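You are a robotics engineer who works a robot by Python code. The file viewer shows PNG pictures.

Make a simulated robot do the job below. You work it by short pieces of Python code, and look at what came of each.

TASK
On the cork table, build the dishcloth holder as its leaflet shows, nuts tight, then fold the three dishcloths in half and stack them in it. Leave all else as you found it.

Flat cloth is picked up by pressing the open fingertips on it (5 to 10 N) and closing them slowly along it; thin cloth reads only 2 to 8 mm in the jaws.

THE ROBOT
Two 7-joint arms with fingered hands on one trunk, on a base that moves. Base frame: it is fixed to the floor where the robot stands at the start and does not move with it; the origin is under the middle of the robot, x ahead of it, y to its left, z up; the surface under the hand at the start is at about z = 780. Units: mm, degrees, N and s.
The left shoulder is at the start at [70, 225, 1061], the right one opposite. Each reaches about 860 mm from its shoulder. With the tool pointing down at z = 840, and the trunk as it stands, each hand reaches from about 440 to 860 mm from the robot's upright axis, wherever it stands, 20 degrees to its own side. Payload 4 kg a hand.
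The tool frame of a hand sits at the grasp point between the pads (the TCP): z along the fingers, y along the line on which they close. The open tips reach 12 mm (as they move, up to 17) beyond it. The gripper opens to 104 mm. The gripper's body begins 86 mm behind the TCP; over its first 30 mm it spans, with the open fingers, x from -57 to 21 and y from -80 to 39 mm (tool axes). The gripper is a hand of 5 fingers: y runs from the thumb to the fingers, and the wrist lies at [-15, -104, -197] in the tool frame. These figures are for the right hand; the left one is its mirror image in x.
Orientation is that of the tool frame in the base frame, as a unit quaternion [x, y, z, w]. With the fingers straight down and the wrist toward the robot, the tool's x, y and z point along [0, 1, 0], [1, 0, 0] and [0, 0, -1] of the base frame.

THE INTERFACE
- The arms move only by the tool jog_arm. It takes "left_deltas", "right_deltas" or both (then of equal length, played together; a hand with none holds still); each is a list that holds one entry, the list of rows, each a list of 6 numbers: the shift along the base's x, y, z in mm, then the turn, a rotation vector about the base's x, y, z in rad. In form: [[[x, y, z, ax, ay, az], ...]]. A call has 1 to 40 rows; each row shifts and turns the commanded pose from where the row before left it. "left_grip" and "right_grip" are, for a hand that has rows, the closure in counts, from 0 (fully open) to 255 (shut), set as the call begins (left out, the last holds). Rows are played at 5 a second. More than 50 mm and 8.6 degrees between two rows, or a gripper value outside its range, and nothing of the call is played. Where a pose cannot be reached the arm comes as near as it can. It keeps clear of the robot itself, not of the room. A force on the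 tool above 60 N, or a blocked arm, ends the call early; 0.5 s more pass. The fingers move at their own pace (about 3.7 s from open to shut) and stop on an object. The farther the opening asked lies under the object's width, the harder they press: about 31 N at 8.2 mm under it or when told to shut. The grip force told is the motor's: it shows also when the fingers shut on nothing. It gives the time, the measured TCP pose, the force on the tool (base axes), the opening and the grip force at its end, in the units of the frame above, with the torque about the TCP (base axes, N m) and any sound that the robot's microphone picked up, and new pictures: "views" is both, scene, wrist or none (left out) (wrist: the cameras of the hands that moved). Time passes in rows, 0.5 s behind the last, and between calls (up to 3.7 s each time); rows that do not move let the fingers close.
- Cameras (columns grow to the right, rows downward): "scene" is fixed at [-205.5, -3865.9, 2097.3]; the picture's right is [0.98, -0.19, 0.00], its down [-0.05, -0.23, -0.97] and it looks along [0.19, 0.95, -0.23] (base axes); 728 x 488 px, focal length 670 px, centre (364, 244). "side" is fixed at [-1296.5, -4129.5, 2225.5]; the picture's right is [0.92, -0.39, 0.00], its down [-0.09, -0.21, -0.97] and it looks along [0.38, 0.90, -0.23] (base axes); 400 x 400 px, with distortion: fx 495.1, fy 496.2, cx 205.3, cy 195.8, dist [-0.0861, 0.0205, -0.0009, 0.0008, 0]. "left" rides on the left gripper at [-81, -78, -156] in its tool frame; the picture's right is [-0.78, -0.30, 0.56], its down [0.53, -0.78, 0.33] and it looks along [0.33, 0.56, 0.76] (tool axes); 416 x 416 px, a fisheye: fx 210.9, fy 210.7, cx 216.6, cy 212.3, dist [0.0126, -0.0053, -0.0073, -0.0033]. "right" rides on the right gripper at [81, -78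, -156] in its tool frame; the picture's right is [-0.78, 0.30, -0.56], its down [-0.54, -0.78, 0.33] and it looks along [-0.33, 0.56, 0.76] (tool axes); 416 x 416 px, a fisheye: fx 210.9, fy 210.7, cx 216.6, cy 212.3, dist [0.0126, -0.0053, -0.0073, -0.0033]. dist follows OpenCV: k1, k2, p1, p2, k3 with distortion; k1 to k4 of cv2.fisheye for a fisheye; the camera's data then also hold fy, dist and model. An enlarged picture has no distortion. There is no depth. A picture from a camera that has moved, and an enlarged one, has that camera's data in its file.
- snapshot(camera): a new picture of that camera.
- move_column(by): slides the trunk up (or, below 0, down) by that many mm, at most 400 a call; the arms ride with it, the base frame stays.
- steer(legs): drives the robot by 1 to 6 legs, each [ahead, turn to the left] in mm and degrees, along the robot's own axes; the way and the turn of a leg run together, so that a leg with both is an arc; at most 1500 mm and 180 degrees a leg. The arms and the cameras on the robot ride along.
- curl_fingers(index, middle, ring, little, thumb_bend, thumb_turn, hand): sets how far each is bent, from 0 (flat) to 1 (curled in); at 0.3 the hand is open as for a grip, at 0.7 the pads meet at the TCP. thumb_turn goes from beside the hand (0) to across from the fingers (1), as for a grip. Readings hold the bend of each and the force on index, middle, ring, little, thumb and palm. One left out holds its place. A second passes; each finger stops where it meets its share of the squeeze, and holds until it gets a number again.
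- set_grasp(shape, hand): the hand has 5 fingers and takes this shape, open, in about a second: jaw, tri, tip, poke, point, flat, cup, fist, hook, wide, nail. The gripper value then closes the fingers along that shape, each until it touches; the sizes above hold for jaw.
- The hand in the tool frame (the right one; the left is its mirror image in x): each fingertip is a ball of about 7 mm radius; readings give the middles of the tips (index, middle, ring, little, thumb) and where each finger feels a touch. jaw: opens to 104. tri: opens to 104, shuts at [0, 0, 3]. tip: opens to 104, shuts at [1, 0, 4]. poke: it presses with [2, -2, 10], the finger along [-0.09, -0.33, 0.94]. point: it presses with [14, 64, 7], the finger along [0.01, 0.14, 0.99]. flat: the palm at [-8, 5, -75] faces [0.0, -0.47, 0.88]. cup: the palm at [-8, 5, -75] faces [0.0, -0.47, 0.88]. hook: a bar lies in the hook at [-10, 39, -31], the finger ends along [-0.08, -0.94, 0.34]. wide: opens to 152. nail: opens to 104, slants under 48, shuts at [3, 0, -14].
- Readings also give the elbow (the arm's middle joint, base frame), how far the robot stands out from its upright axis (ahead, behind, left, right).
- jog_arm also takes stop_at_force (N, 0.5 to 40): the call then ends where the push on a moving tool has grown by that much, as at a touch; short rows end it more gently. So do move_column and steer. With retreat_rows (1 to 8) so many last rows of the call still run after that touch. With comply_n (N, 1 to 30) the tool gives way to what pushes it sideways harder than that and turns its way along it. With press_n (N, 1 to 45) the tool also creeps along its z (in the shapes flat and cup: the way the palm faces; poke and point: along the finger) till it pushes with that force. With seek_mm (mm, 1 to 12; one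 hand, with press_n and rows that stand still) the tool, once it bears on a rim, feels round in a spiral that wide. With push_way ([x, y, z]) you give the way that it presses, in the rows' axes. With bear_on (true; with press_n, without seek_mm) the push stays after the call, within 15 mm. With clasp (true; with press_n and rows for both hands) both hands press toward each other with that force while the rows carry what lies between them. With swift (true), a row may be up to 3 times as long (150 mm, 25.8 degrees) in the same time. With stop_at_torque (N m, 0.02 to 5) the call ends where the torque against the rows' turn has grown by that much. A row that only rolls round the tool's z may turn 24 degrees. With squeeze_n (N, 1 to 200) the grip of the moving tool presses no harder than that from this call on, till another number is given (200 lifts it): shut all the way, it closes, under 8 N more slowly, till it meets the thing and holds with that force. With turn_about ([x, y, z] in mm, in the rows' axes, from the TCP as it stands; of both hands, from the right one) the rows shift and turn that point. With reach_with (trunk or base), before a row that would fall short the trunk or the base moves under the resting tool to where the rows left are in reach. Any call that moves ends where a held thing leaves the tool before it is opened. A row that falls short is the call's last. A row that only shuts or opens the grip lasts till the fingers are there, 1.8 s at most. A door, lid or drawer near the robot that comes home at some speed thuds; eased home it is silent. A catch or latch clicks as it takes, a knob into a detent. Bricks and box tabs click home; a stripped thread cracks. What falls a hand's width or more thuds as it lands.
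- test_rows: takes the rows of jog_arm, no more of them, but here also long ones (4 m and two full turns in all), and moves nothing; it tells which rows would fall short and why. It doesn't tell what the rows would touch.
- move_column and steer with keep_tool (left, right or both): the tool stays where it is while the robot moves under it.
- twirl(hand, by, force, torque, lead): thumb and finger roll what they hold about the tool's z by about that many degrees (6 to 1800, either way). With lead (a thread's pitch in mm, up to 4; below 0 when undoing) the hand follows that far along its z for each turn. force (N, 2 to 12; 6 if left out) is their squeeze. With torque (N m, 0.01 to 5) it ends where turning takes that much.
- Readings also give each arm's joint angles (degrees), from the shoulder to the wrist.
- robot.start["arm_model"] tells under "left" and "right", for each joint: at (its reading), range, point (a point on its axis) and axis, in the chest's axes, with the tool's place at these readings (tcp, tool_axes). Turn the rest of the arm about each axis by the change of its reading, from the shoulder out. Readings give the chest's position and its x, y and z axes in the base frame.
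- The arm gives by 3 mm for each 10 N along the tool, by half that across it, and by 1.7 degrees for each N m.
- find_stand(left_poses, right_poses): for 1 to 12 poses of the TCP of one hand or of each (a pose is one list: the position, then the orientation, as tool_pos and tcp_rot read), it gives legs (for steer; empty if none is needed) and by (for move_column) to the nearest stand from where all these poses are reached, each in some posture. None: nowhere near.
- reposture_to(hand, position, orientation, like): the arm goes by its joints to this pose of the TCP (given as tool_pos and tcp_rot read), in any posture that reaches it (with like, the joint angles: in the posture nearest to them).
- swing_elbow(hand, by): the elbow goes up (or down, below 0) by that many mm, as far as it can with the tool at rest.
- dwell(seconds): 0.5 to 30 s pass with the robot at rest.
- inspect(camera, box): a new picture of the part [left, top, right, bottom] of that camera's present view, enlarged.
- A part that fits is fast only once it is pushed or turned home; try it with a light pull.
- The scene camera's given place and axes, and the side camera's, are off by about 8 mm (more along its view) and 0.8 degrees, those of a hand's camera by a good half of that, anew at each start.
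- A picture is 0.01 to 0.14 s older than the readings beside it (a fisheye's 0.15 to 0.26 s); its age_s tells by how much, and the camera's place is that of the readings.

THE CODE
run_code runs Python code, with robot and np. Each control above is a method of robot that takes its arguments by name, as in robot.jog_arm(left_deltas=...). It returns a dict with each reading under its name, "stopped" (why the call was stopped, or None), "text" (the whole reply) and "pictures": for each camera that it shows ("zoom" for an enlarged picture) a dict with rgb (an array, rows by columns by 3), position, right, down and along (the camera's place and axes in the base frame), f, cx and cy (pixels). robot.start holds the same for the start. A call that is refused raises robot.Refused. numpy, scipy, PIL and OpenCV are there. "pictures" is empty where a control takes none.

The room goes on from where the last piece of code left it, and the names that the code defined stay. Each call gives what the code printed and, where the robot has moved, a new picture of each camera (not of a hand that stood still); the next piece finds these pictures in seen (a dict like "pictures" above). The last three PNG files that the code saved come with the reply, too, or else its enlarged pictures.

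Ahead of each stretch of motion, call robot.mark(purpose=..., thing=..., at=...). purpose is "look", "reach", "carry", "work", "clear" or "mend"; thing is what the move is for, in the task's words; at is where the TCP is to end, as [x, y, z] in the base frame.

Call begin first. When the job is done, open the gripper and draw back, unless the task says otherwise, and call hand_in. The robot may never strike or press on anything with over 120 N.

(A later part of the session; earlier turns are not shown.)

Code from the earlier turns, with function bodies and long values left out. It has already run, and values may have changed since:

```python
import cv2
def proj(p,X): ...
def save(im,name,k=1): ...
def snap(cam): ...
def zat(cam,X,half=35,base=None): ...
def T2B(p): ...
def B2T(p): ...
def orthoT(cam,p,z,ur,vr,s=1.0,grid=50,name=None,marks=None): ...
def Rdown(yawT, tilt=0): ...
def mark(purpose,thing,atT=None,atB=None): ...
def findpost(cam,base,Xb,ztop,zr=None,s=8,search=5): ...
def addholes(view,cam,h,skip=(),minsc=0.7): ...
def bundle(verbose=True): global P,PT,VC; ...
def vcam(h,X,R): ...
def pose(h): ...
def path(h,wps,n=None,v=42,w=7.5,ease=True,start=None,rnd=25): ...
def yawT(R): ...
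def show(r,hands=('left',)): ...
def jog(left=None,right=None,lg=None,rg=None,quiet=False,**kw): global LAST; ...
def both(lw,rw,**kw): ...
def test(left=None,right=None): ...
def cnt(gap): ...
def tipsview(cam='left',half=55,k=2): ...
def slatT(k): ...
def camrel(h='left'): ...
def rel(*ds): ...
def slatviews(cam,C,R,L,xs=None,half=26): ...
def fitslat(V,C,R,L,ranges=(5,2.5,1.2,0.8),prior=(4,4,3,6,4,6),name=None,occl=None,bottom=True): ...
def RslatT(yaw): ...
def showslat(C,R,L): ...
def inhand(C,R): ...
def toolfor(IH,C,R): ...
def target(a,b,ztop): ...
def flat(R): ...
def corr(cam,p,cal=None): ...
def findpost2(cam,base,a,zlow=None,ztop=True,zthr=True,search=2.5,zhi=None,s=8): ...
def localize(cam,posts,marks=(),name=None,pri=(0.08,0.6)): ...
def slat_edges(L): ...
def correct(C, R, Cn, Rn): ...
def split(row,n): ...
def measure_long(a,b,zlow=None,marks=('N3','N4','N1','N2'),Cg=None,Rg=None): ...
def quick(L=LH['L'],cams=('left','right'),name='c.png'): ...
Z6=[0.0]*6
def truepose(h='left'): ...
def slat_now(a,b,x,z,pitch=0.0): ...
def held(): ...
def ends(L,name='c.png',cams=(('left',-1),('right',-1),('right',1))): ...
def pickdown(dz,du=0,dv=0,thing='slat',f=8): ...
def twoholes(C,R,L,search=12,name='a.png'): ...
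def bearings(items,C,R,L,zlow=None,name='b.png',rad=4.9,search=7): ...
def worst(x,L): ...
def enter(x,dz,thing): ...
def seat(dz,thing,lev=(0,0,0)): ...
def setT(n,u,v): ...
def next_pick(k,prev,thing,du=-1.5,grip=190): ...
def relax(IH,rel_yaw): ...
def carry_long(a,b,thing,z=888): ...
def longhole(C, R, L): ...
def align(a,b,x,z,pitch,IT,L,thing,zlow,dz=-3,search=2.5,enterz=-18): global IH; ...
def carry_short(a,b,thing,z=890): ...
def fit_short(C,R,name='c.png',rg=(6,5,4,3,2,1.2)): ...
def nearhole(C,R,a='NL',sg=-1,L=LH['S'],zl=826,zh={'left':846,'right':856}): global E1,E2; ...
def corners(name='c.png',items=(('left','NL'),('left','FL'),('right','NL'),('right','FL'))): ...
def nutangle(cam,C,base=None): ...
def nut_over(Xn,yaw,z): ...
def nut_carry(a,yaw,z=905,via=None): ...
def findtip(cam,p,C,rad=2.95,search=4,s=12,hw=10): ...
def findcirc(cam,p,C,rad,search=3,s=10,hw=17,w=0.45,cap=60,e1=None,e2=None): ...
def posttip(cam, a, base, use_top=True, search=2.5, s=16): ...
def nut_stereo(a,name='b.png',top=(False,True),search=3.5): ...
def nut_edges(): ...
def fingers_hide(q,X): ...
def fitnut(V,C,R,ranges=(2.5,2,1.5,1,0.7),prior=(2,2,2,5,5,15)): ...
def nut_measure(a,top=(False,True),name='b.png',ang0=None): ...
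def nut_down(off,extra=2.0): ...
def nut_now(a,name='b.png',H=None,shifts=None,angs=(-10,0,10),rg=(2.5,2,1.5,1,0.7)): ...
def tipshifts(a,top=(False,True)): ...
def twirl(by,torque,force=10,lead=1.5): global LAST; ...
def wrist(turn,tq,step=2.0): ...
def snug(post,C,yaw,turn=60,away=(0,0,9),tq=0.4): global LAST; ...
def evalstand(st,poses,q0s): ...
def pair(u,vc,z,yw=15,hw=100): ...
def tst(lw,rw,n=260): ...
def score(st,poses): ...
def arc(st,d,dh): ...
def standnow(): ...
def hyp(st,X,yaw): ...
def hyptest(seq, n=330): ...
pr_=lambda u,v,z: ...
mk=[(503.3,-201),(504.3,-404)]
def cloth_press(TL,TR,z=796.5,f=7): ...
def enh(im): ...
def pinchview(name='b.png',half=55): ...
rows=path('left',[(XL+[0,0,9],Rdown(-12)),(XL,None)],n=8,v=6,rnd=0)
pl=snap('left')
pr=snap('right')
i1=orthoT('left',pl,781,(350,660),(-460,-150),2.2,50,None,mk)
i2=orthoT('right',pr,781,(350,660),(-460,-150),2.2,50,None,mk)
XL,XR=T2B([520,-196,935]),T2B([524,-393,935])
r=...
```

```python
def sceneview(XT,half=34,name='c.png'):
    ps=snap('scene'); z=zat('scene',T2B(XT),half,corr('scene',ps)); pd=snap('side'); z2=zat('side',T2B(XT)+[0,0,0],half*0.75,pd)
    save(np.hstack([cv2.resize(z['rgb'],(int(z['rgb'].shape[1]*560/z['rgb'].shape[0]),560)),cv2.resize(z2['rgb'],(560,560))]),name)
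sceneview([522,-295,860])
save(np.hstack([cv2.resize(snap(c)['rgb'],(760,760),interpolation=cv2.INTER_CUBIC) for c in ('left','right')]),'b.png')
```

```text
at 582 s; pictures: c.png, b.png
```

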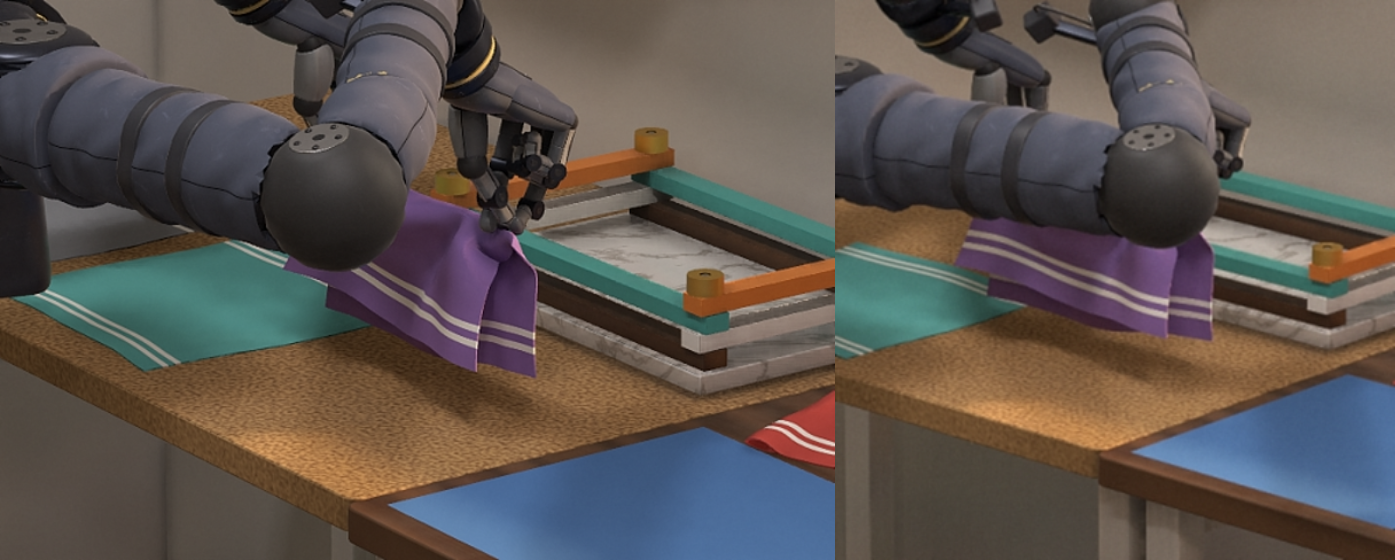

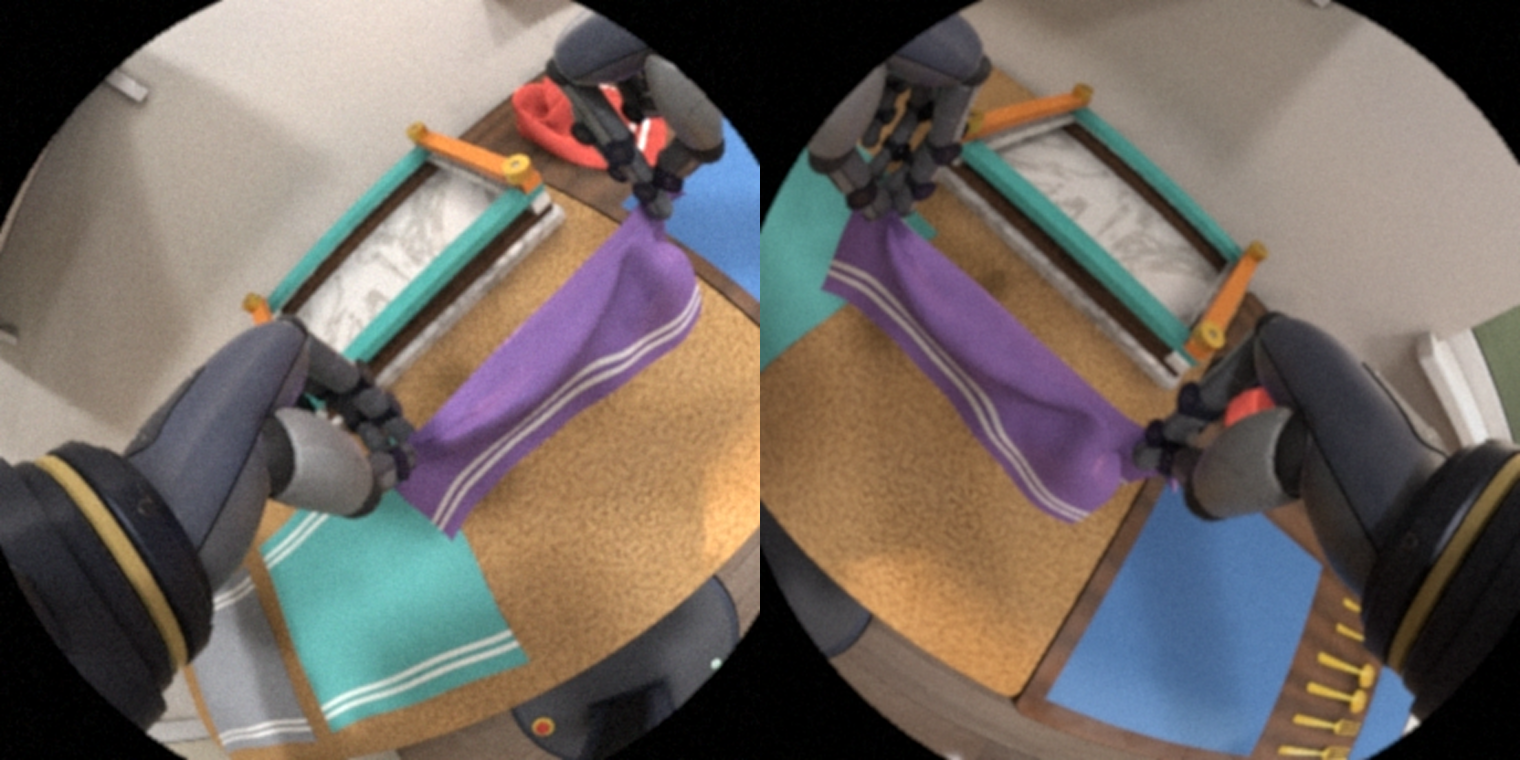

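```python
def lay_rows(vl,vr,zend,uend=840,pre=None):
    pts=[(665,932),(725,912),(778,zend+62),(815,zend+26),(uend,zend)]
    lw=[(T2B([u,vl,z]),None) for u,z in pts]; rw=[(T2B([u,vr,z]),None) for u,z in pts]
    return both(lw,rw,v=20,rnd=20)
a,b=lay_rows(-156,-353,820)
t=test(a,b); print(len(a))
if t['text'].startswith('every'):
    mark('carry','dishcloth',atT=[840,-156,820]); r=jog(a,b)
```

```text
every row is in reach
left fingertips at the last pose, as now bent (base frame): [[847.0, 183.0, 816.0], [844.0, 198.0, 817.0], [835.0, 212.0, 820.0], [833.0, 228.0, 832.0], [832.0, 183.0, 820.0]]
right fingertips at the last pose, as now bent (base frame): [[903.0, 5.0, 820.0], [922.0, 1.0, 820.0], [922.0, -20.0, 886.0], [927.0, -31.0, 891.0], [915.0, 3.0, 824.0]]
21
t 584.2 stopped stopped in row 11 (right hand): the held thing left the tool; the commanded pose is now the measured one []
left T [ 699.1 -155.7  921.3] yaw -10.91 zax [-0.004  0.003 -1.   ] F [-0.2  0.6 -0.2] gap 7.3 gf 19.5 ff [0.1, 0.0, 0.0, 0.0, 0.0, 0.0]
   tips [[-3.5, 12.2, 3.9], [10.1, 12.0, 2.6], [27.1, 7.5, -0.3], [42.9, 8.1, -11.4], [-1.0, -2.7, -0.2]] q [106.0, 30.0, -98.0, 111.0, 66.0, -82.0, 88.0] elb [ 606.  188. 1140.] chestz 1063.2
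right T [ 701.1 -353.8  920.6] yaw 10.28 zax [-0.001  0.002 -1.   ] F [ 0.6 -0.1  0.3] gap 3.4 gf 0.0 ff [0.0, 0.0, 0.0, 0.1, 0.0, 0.1]
   tips [[6.1, -7.1, 0.3], [-8.0, 9.3, 0.0], [-25.4, -4.0, -65.8], [-37.3, -6.4, -70.4], [-2.0, 5.1, -4.3]] q [90.0, 43.0, -80.0, 101.0, -109.0, 69.0, -145.0] elb [ 366. -583. 1065.] chestz 1063.2
at 584 s; pictures: scene, right, left, side
```

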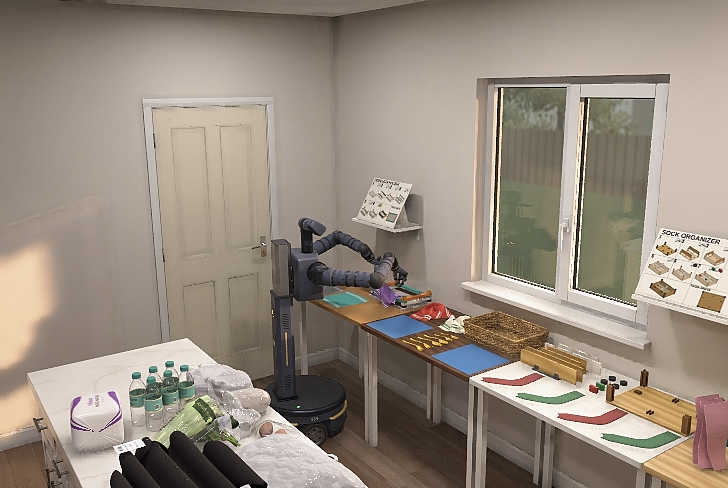

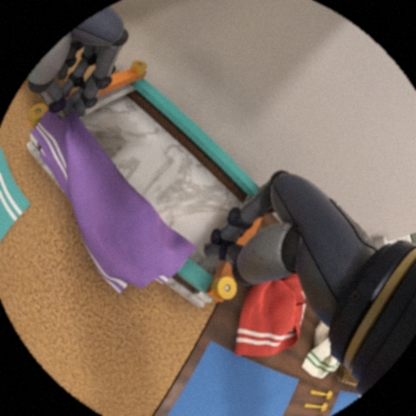

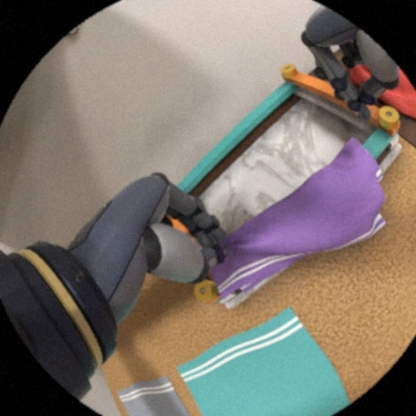

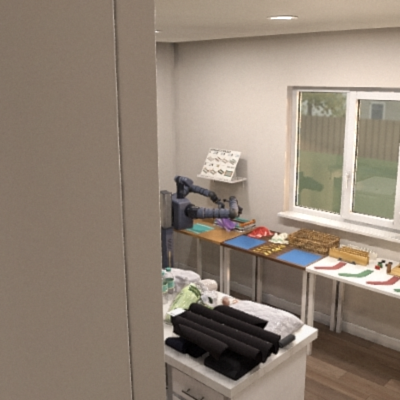

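```python
def holderview(z=802,name='a.png'):
    pl=snap('left'); pr=snap('right')
    i1=orthoT('left',pl,z,(670,920),(-430,-70),2.1,50); i2=orthoT('right',pr,z,(670,920),(-430,-70),2.1,50)
    save(np.hstack([i1,i2]),name)
holderview(); sceneview([796,-247,830],36)
```

```text
at 584 s; pictures: a.png, c.png
```

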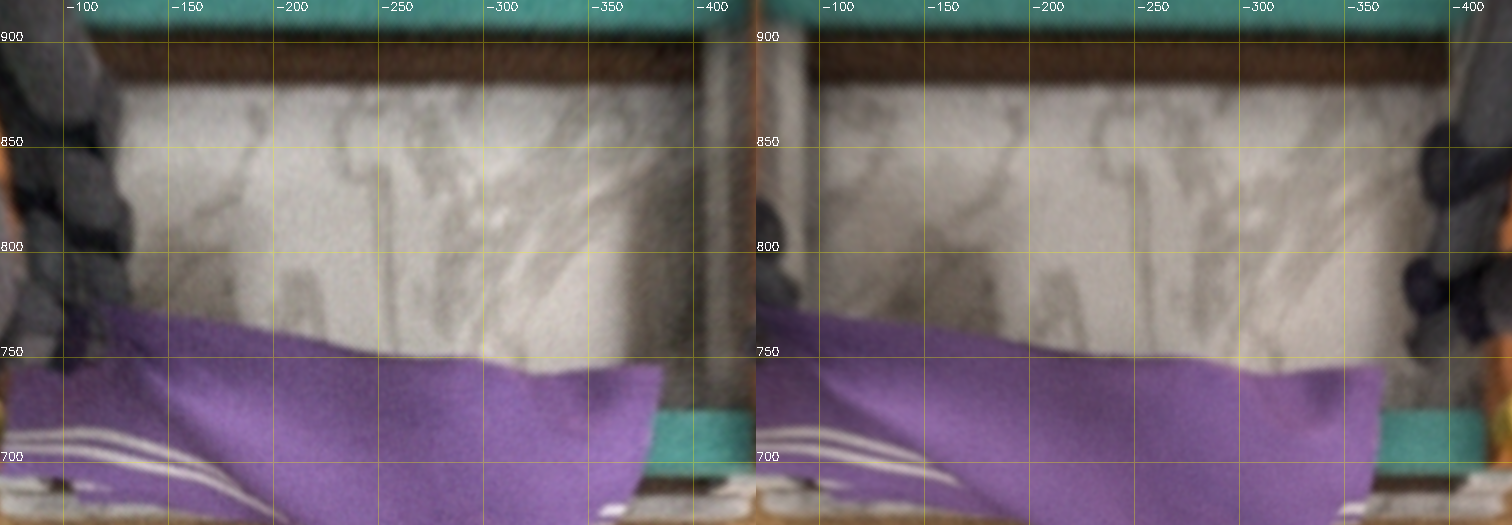

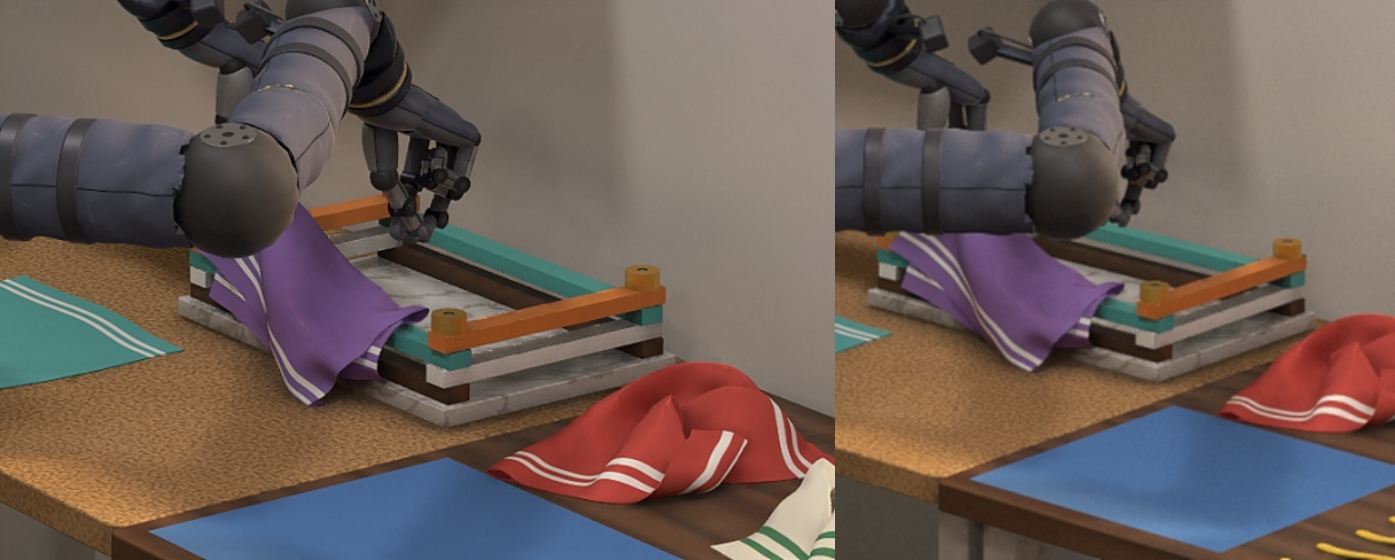

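```python
pl=snap('left'); pr=snap('right'); ql,qr=corr('left',pl),corr('right',pr)
print(B2T(ql['position']).round(),B2T(qr['position']).round())
i1=orthoT('left',pl,843,(620,780),(-420,-220),3.6,20); i2=orthoT('right',pr,843,(620,780),(-420,-220),3.6,20)
save(np.hstack([i1,i2]),'a.png')
ps=snap('scene'); z=zat('scene',T2B([690,-330,830]),17,corr('scene',ps)); q=corr('scene',z); im=np.ascontiguousarray(z['rgb']).copy()
for p_ in ([687,-365,838],[709,-365,838],[729,-365,838],[729,-365,848],[667,-365,838]):
    u,v=proj(q,T2B(p_)); cv2.circle(im,(int(u),int(v)),3,(255,255,0),-1)
save(im,'b.png')
z1=zat('right',T2B([700,-340,840]),60); z2=zat('left',T2B([700,-340,840]),50); save(np.hstack([cv2.resize(z2['rgb'],(600,600)),cv2.resize(z1['rgb'],(600,600))]),'c.png')
```

```text
[ 604. -221. 1081.] [ 607. -286. 1074.]
at 584 s; pictures: a.png, b.png, c.png
```

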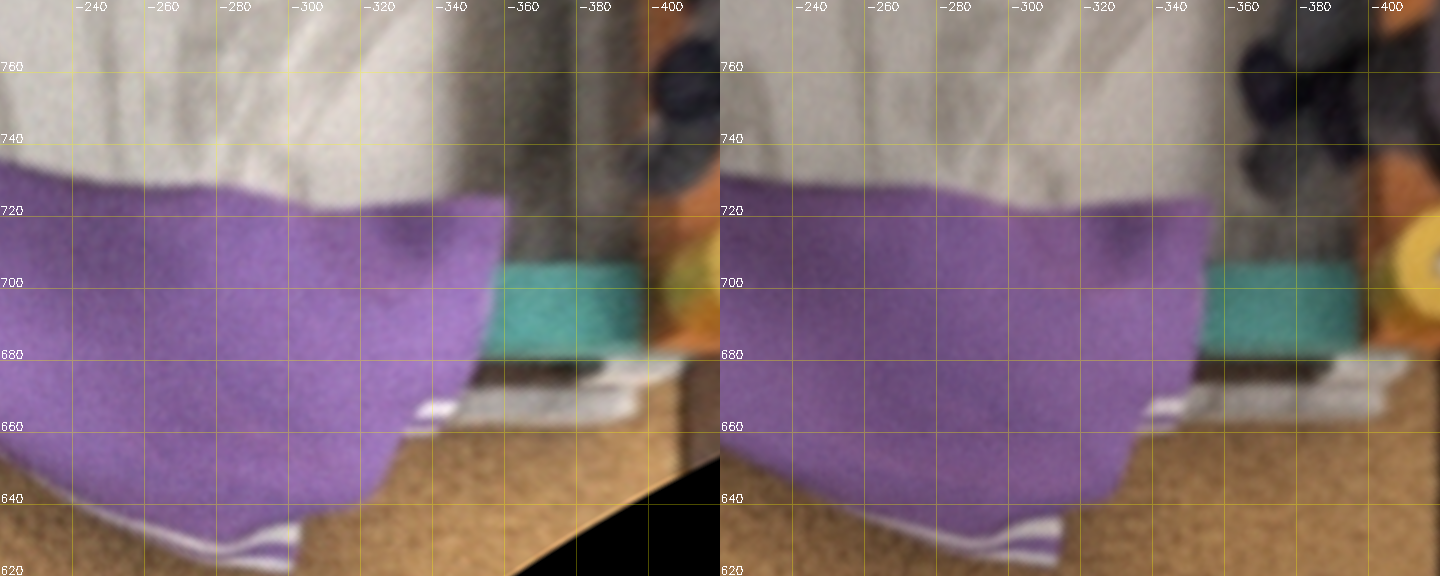

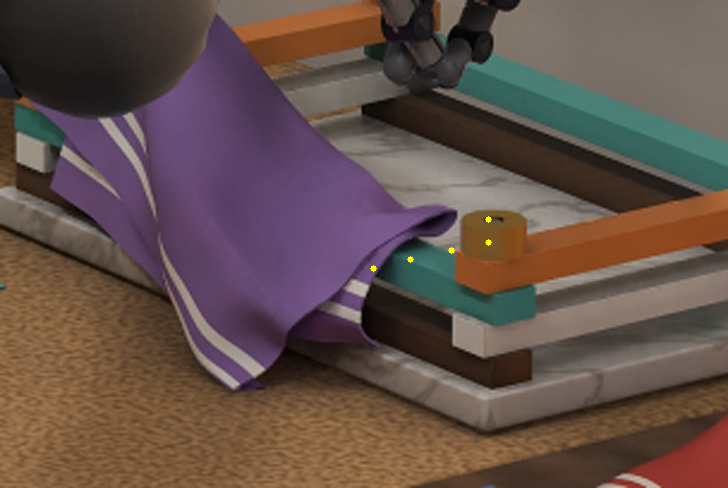

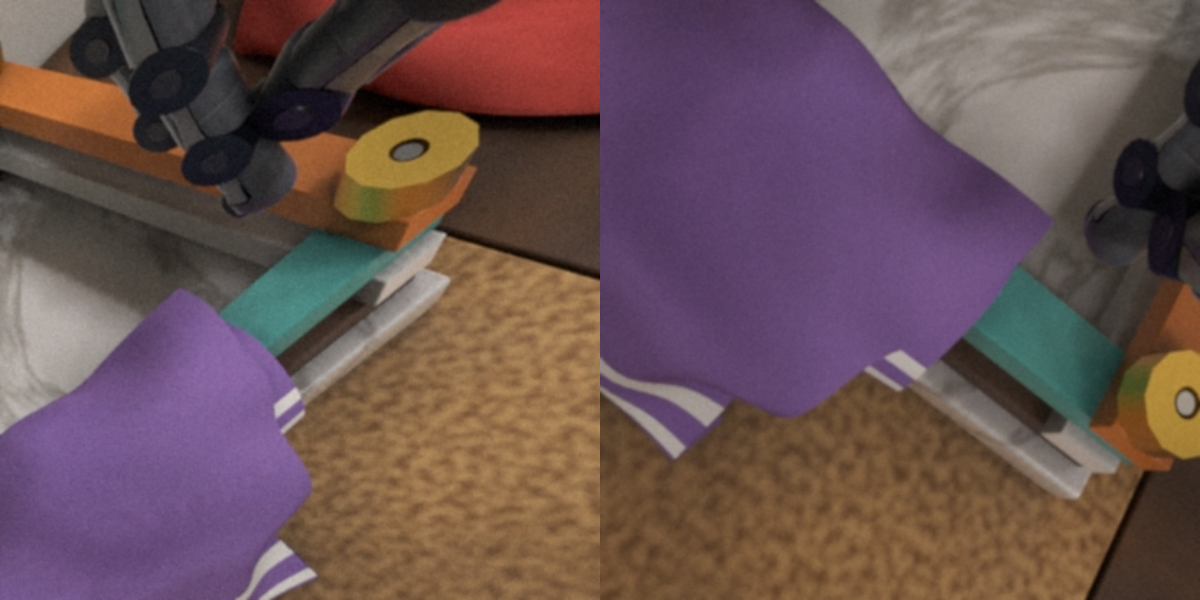

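```python
XR=T2B([702,-327,853.5]); mark('mend','dishcloth',atB=XR)
LAST=robot.set_grasp(shape='jaw',hand='right')
rows=path('right',[(XR+T2B([2,0,30]),Rdown(10)),(XR,None)],v=10,rnd=10)
t=test(None,rows)
if t['text'].startswith('every'):
    r=jog(None,rows,rg=cnt(66))
```

```text
every row is in reach
right fingertips at the last pose, as now bent (base frame): [[815.0, 9.0, 850.0], [828.0, -5.0, 849.0], [837.0, -19.0, 853.0], [838.0, -36.0, 870.0], [726.0, -59.0, 853.0]]
t 587.7 stopped None []
right T [ 702.3 -326.8  854. ] yaw 10.28 zax [-0.001  0.004 -1.   ] F [ 0.7 -0.5  0.1] gap 66.4 gf 0.1 ff [0.1, 0.0, 0.1, 0.0, 0.1, 0.0]
   tips [[6.2, 40.7, 3.6], [-10.8, 40.2, 3.9], [-27.6, 40.8, -0.1], [-43.4, 41.7, -11.6], [-0.2, -40.4, 2.3]] q [84.0, 40.0, -84.0, 103.0, -118.0, 64.0, -138.0] elb [ 377. -574. 1035.] chestz 1063.1
at 588 s; pictures: scene, right, side
```

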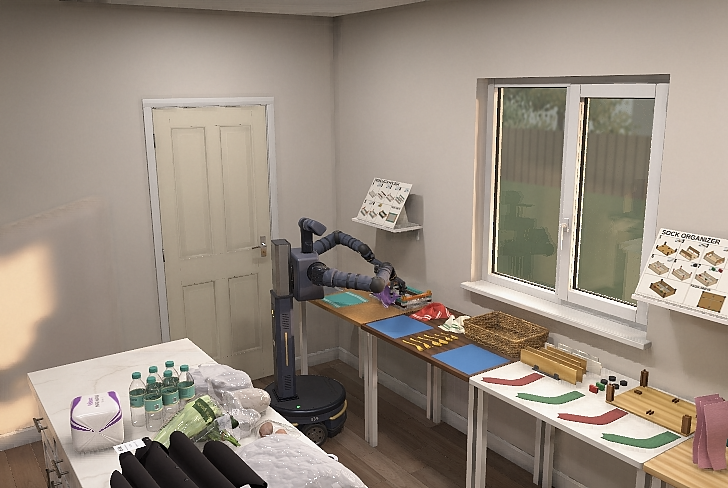

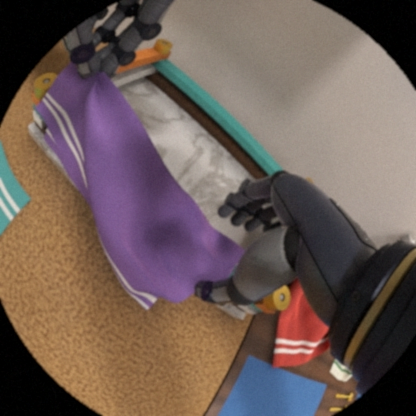

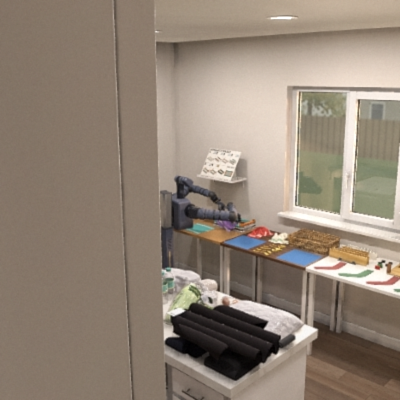

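```python
ps=snap('scene'); z=zat('scene',T2B([700,-330,850]),17,corr('scene',ps)); save(z['rgb'],'b.png')
z1=zat('right',T2B([700,-330,845]),60); z2=zat('left',T2B([700,-330,845]),50); save(np.hstack([cv2.resize(z2['rgb'],(600,600)),cv2.resize(z1['rgb'],(600,600))]),'c.png')
```

```text
at 588 s; pictures: b.png, c.png
```

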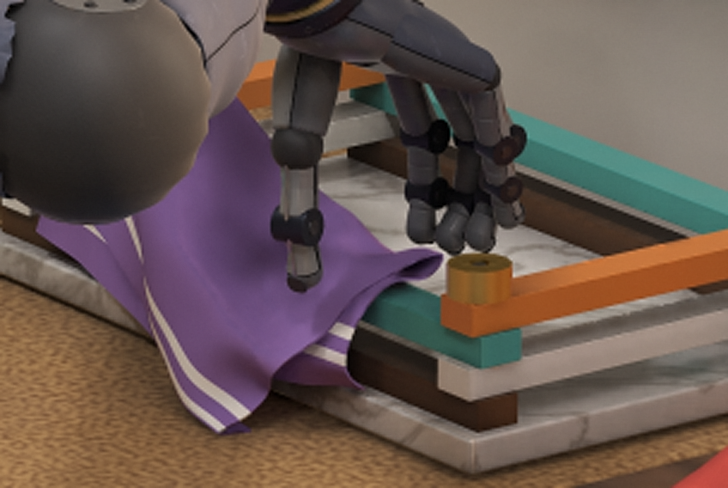

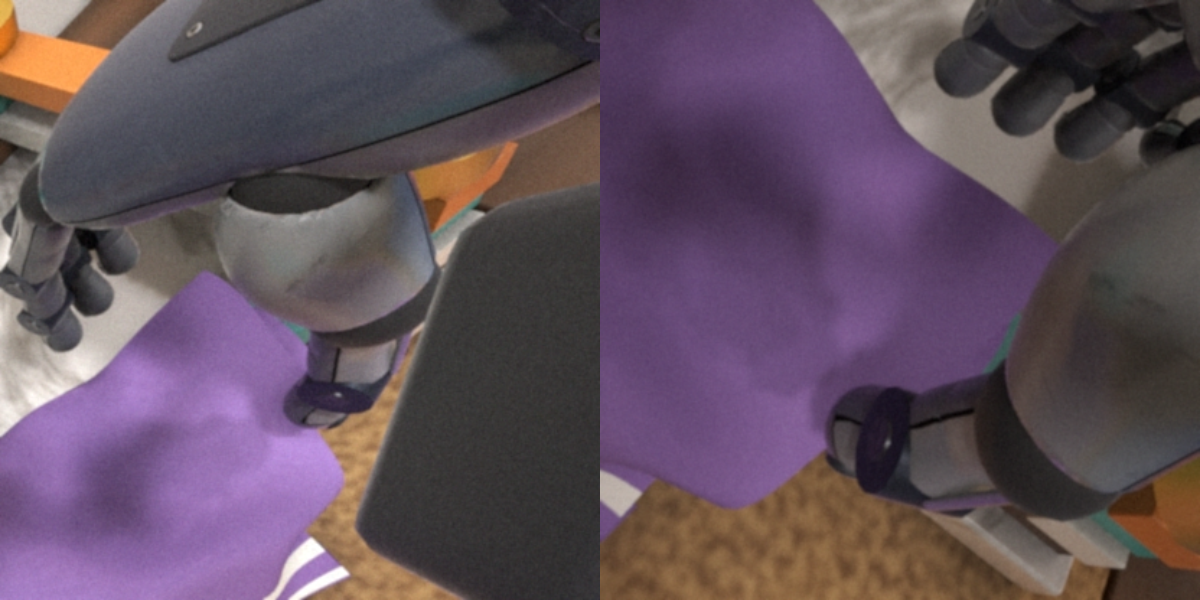

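```python
r=jog(None,rel((0,1.5,-1.2))+[Z6]*6,rg=255,squeeze_n=20); print(r.get('right_touch'))
```

```text
t 589.6 stopped None []
right T [ 702.2 -325.6  852.8] yaw 10.28 zax [-0.001  0.002 -1.   ] F [0.5 0.1 0.3] gap 20.2 gf 0.0 ff [0.1, 0.1, 0.0, 0.0, 0.1, 0.0]
   tips [[6.5, 14.5, 4.0], [-11.1, 16.6, 4.0], [-26.8, 16.0, -0.3], [-42.5, 43.1, -12.5], [-0.1, -20.9, 3.3]] q [83.0, 40.0, -84.0, 103.0, -118.0, 64.0, -138.0] elb [ 377. -573. 1035.] chestz 1063.1
None
at 590 s; pictures: scene, right, side
```

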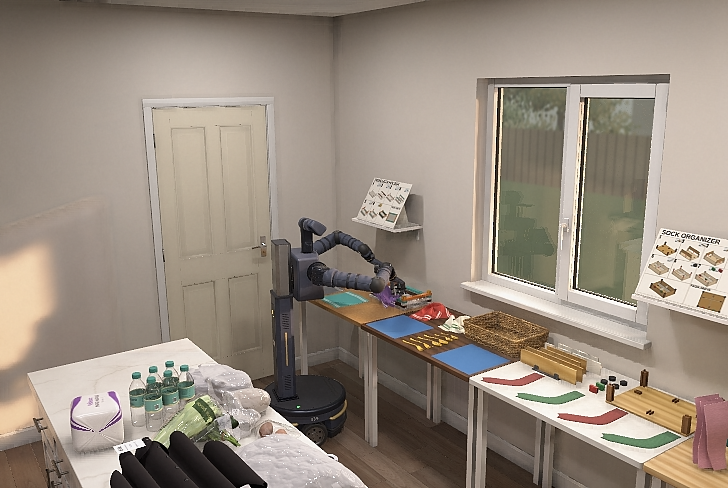

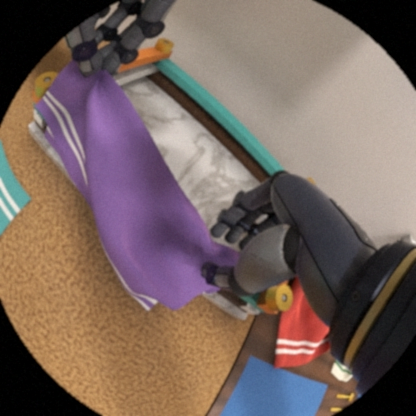

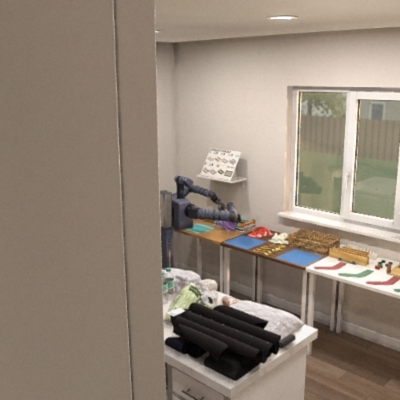

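```python
ps=snap('scene'); z=zat('scene',T2B([700,-330,850]),17,corr('scene',ps)); save(z['rgb'],'b.png')
z1=zat('right',T2B([700,-330,845]),60); z2=zat('left',T2B([700,-330,845]),50); save(np.hstack([cv2.resize(z2['rgb'],(600,600)),cv2.resize(z1['rgb'],(600,600))]),'c.png')
```

```text
at 591 s; pictures: b.png, c.png
```

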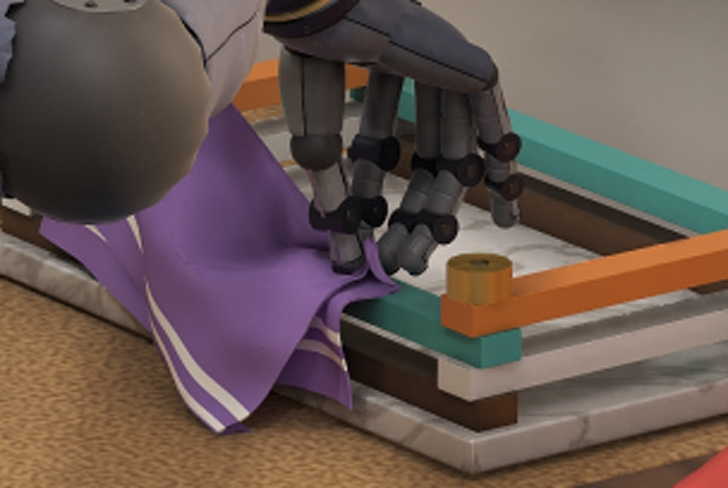

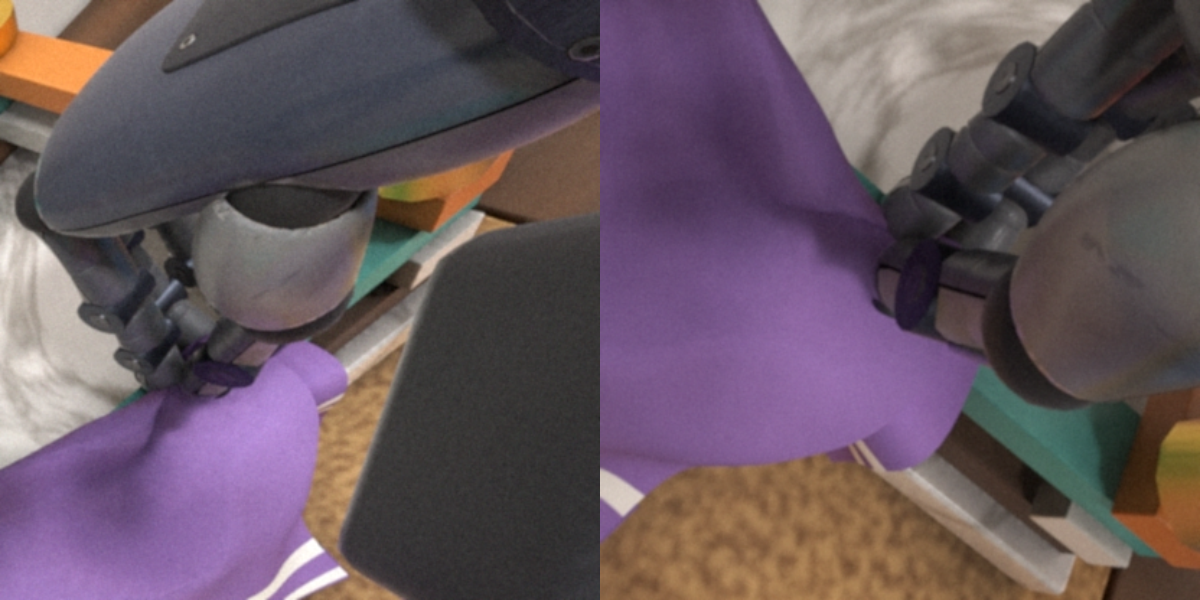

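```python
XR=T2B([701,-348,921]); mark('mend','dishcloth',atB=XR)
rows=path('right',[(T2B([702,-330,875]),None),(T2B([701,-346,900]),None),(XR,None)],v=12,rnd=10)
r=jog(None,rows)
```

```text
t 593.4 stopped None []
right T [ 700.7 -347.3  921. ] yaw 10.28 zax [-0.001  0.004 -1.   ] F [0.4 2.2 0.5] gap 0.0 gf 20.1 ff [0.0, 0.0, 0.0, 0.0, 0.0, 0.0]
   tips [[5.5, 1.7, 3.8], [-10.3, 0.9, 4.3], [-27.1, -0.8, 0.7], [-42.9, 32.2, -12.6], [0.9, -11.0, 4.0]] q [90.0, 42.0, -80.0, 102.0, -109.0, 69.0, -144.0] elb [ 369. -581. 1065.] chestz 1063.1
at 593 s; pictures: scene, right, side
```

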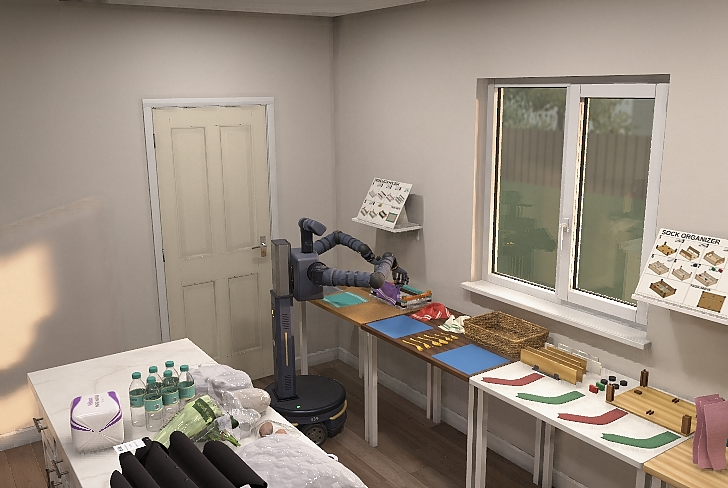

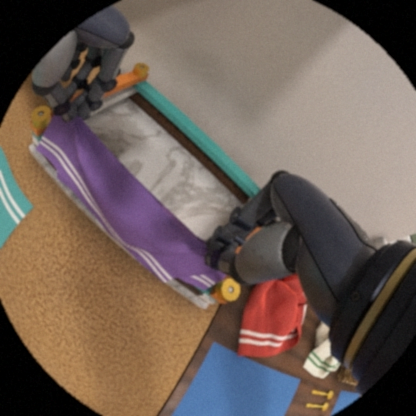

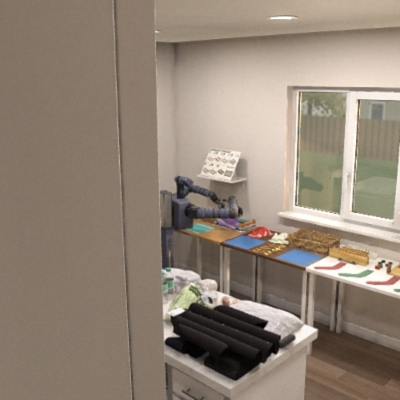

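```python
sceneview([700,-247,860],32); pinchview()
```

```text
at 594 s; pictures: c.png, b.png
```

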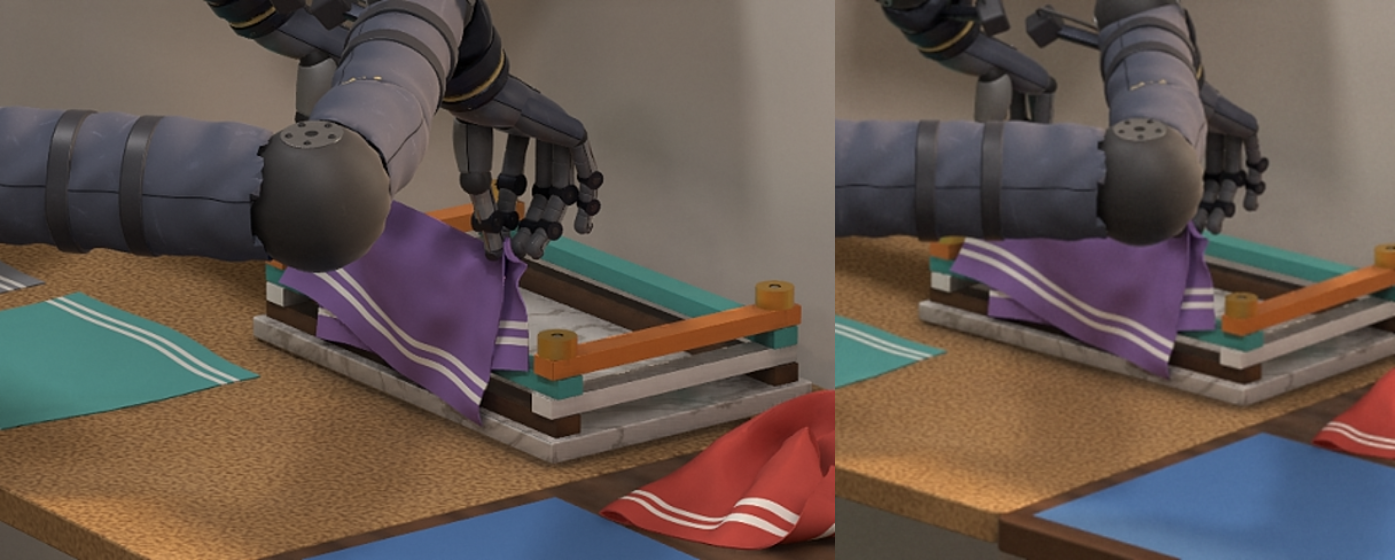

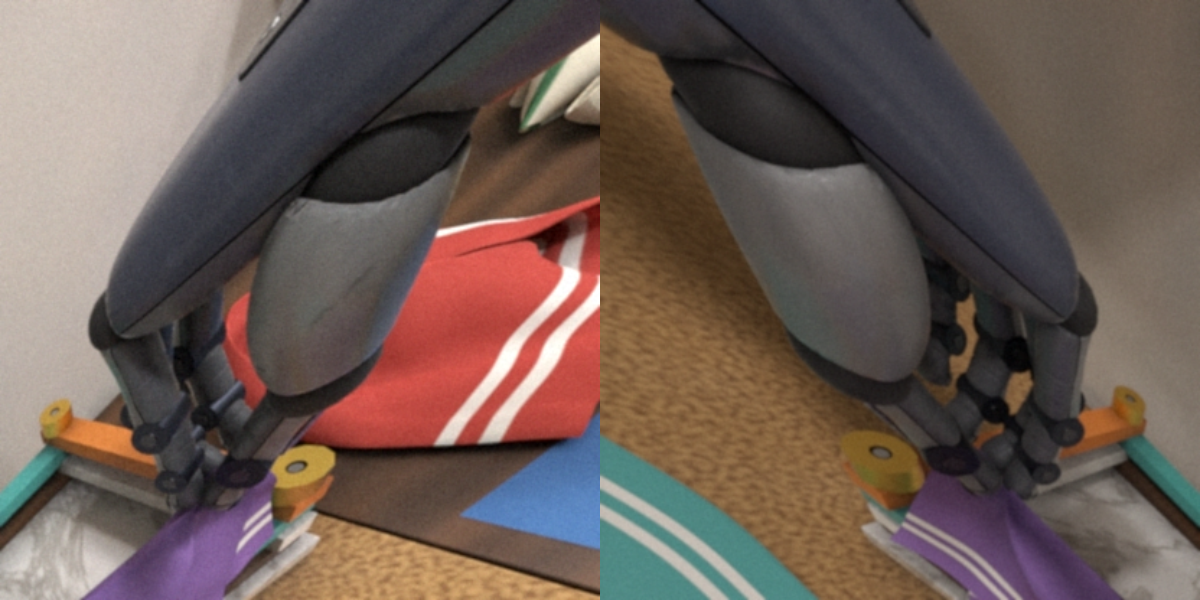

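```python
ps=snap('scene'); zs=zat('scene',T2B([690,-260,850]),22,corr('scene',ps)); qs=corr('scene',zs)
save(zs['rgb'],'a.png',2)
pl=snap('left'); pr=snap('right'); ql,qr=corr('left',pl),corr('right',pr)
zl=zat('left',T2B([680,-250,840]),125,ql); zr=zat('right',T2B([680,-250,840]),125,qr); qzl,qzr=corr('left',zl),corr('right',zr)
save(zl['rgb'],'b.png',2); save(zr['rgb'],'c.png',2); print(zs['rgb'].shape,zl['rgb'].shape)
```

```text
(488, 728, 3) (416, 416, 3)
at 594 s; pictures: a.png, b.png, c.png
```

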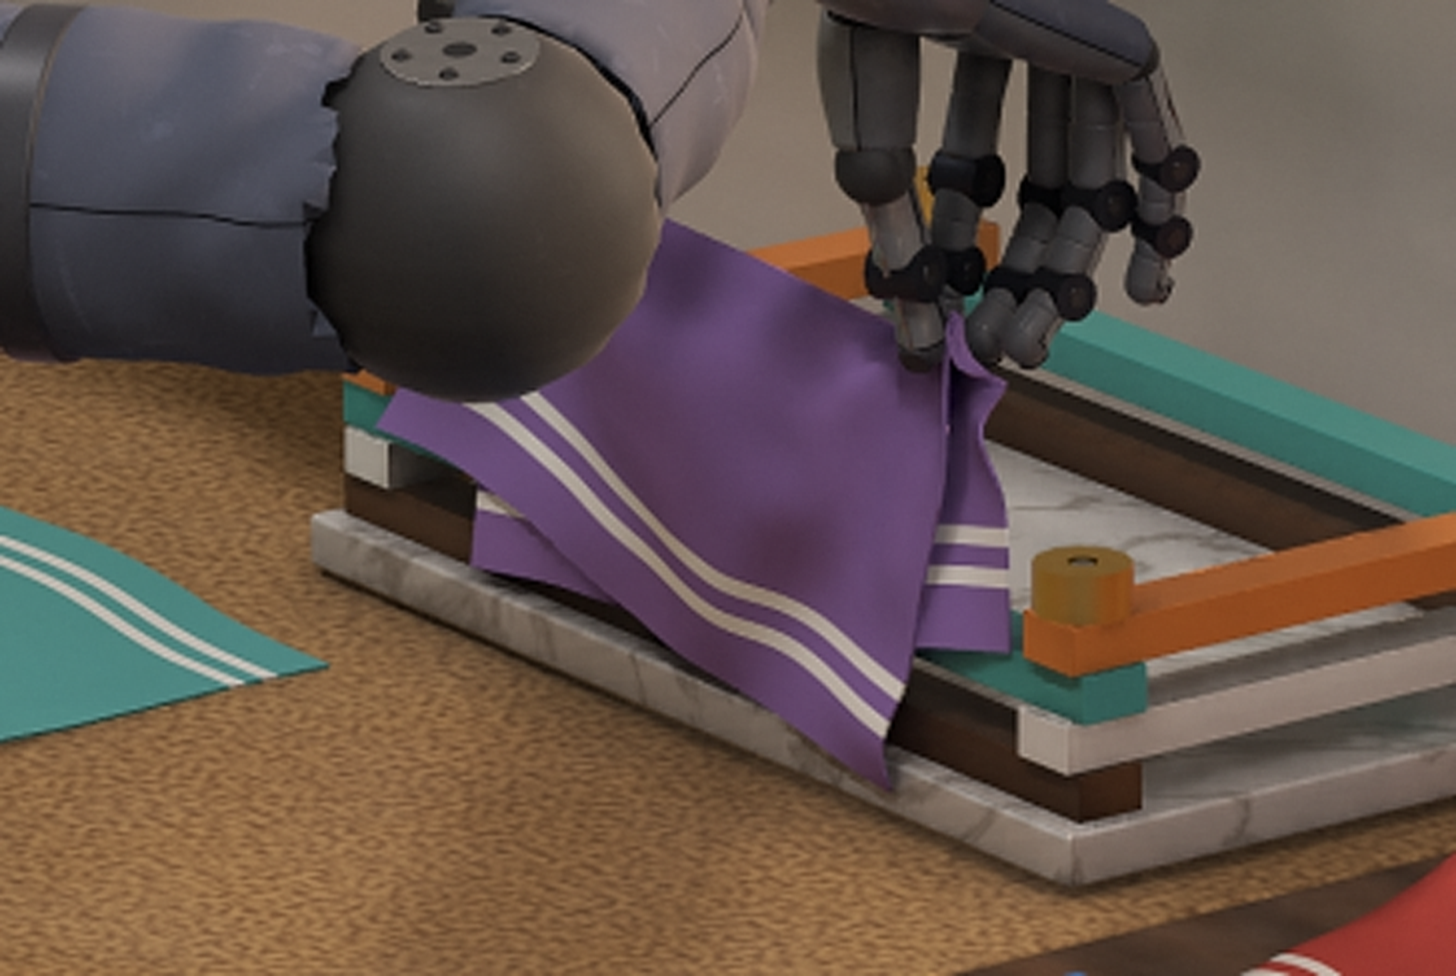

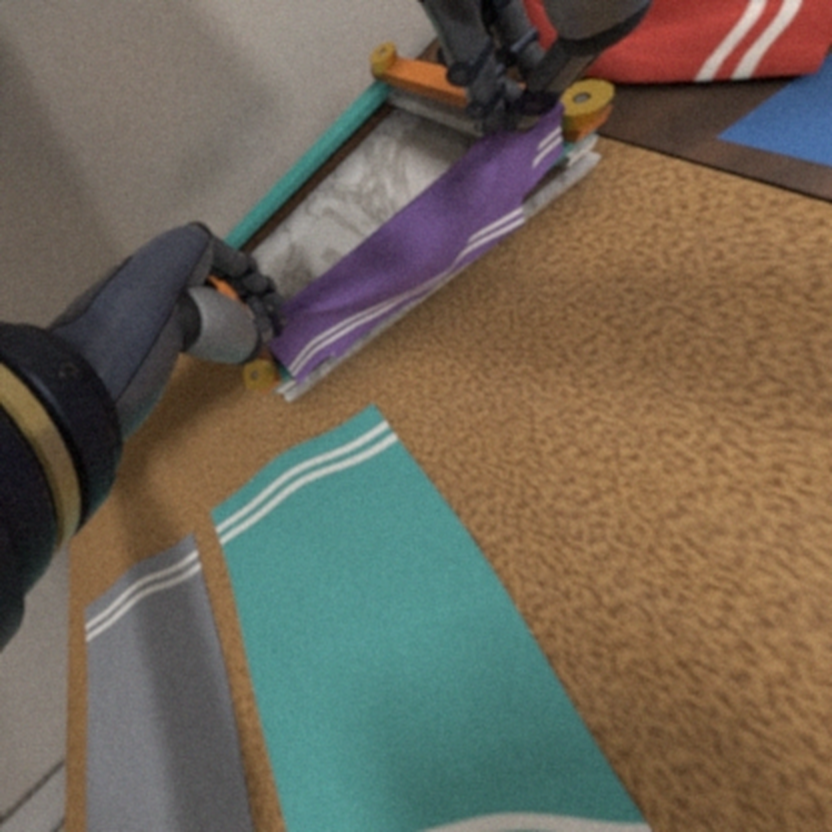

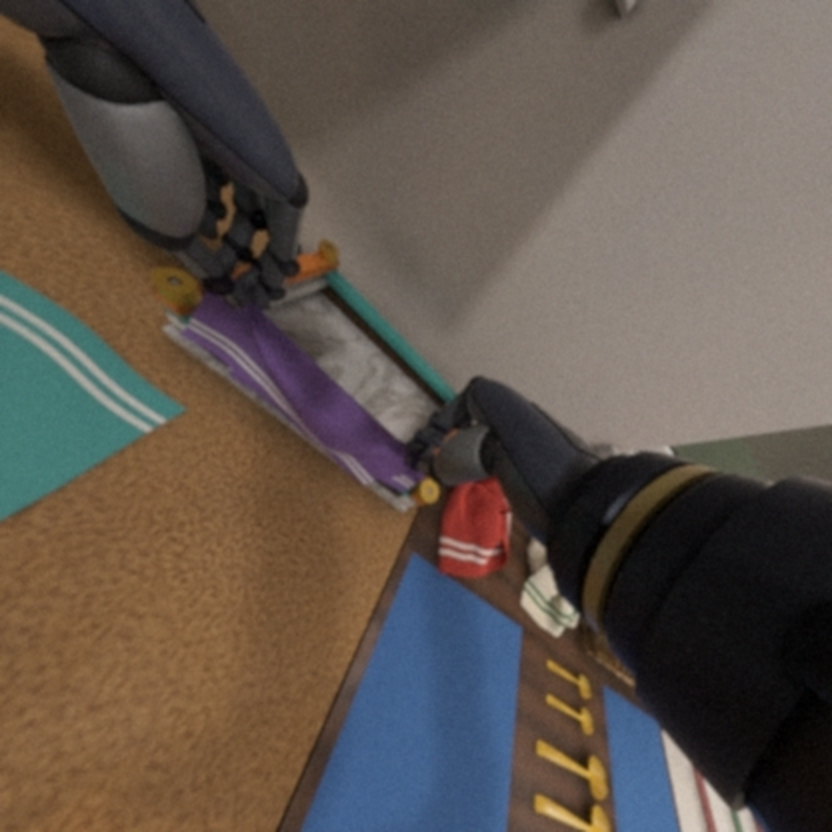

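```python
lw=[(T2B([u,-156,z]),None) for u,z in [(735,908),(778,882),(812,848),(834,824)]]
rw=[(T2B([u,-347,z]),None) for u,z in [(737,910),(782,885),(822,858),(848,838)]]
a,b=both(lw,rw,v=15,rnd=20)
t=test(a,b); print(len(a))
if t['text'].startswith('every'):
    mark('carry','dishcloth',atT=[834,-156,824]); r=jog(a,b)
```

```text
every row is in reach
left fingertips at the last pose, as now bent (base frame): [[841.0, 180.0, 819.0], [838.0, 196.0, 821.0], [829.0, 210.0, 824.0], [827.0, 227.0, 836.0], [826.0, 181.0, 824.0]]
right fingertips at the last pose, as now bent (base frame): [[916.0, 17.0, 834.0], [923.0, 3.0, 834.0], [930.0, -12.0, 838.0], [967.0, -7.0, 850.0], [907.0, 6.0, 834.0]]
14
t 596.8 stopped None []
left T [ 834.  -156.   823.6] yaw -10.91 zax [-0.005  0.002 -1.   ] F [-0.6 -0.4  0.2] gap 7.0 gf 20.3 ff [0.1, 0.1, 0.0, 0.1, 0.0, 0.1]
   tips [[-4.8, 11.4, 5.3], [10.1, 12.0, 2.6], [27.3, 6.3, -0.4], [42.9, 8.1, -11.4], [-1.0, -2.7, -0.2]] q [93.0, 26.0, -102.0, 83.0, 59.0, -64.0, 72.0] elb [ 618.  161. 1075.] chestz 1062.2
right T [ 848.1 -347.4  837.7] yaw 10.03 zax [-0.001  0.002 -1.   ] F [-0.4  2.4  0.8] gap 0.0 gf 20.0 ff [0.0, 0.0, 0.0, 0.0, 0.0, 0.1]
   tips [[5.8, 2.2, 4.0], [-10.3, 0.9, 4.3], [-27.1, -0.8, 0.7], [-43.2, 18.6, -12.7], [0.9, -11.0, 4.0]] q [83.0, 19.0, -82.0, 58.0, -108.0, 56.0, -164.0] elb [ 455. -484. 1028.] chestz 1062.2
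at 597 s; pictures: scene, right, left, side
```

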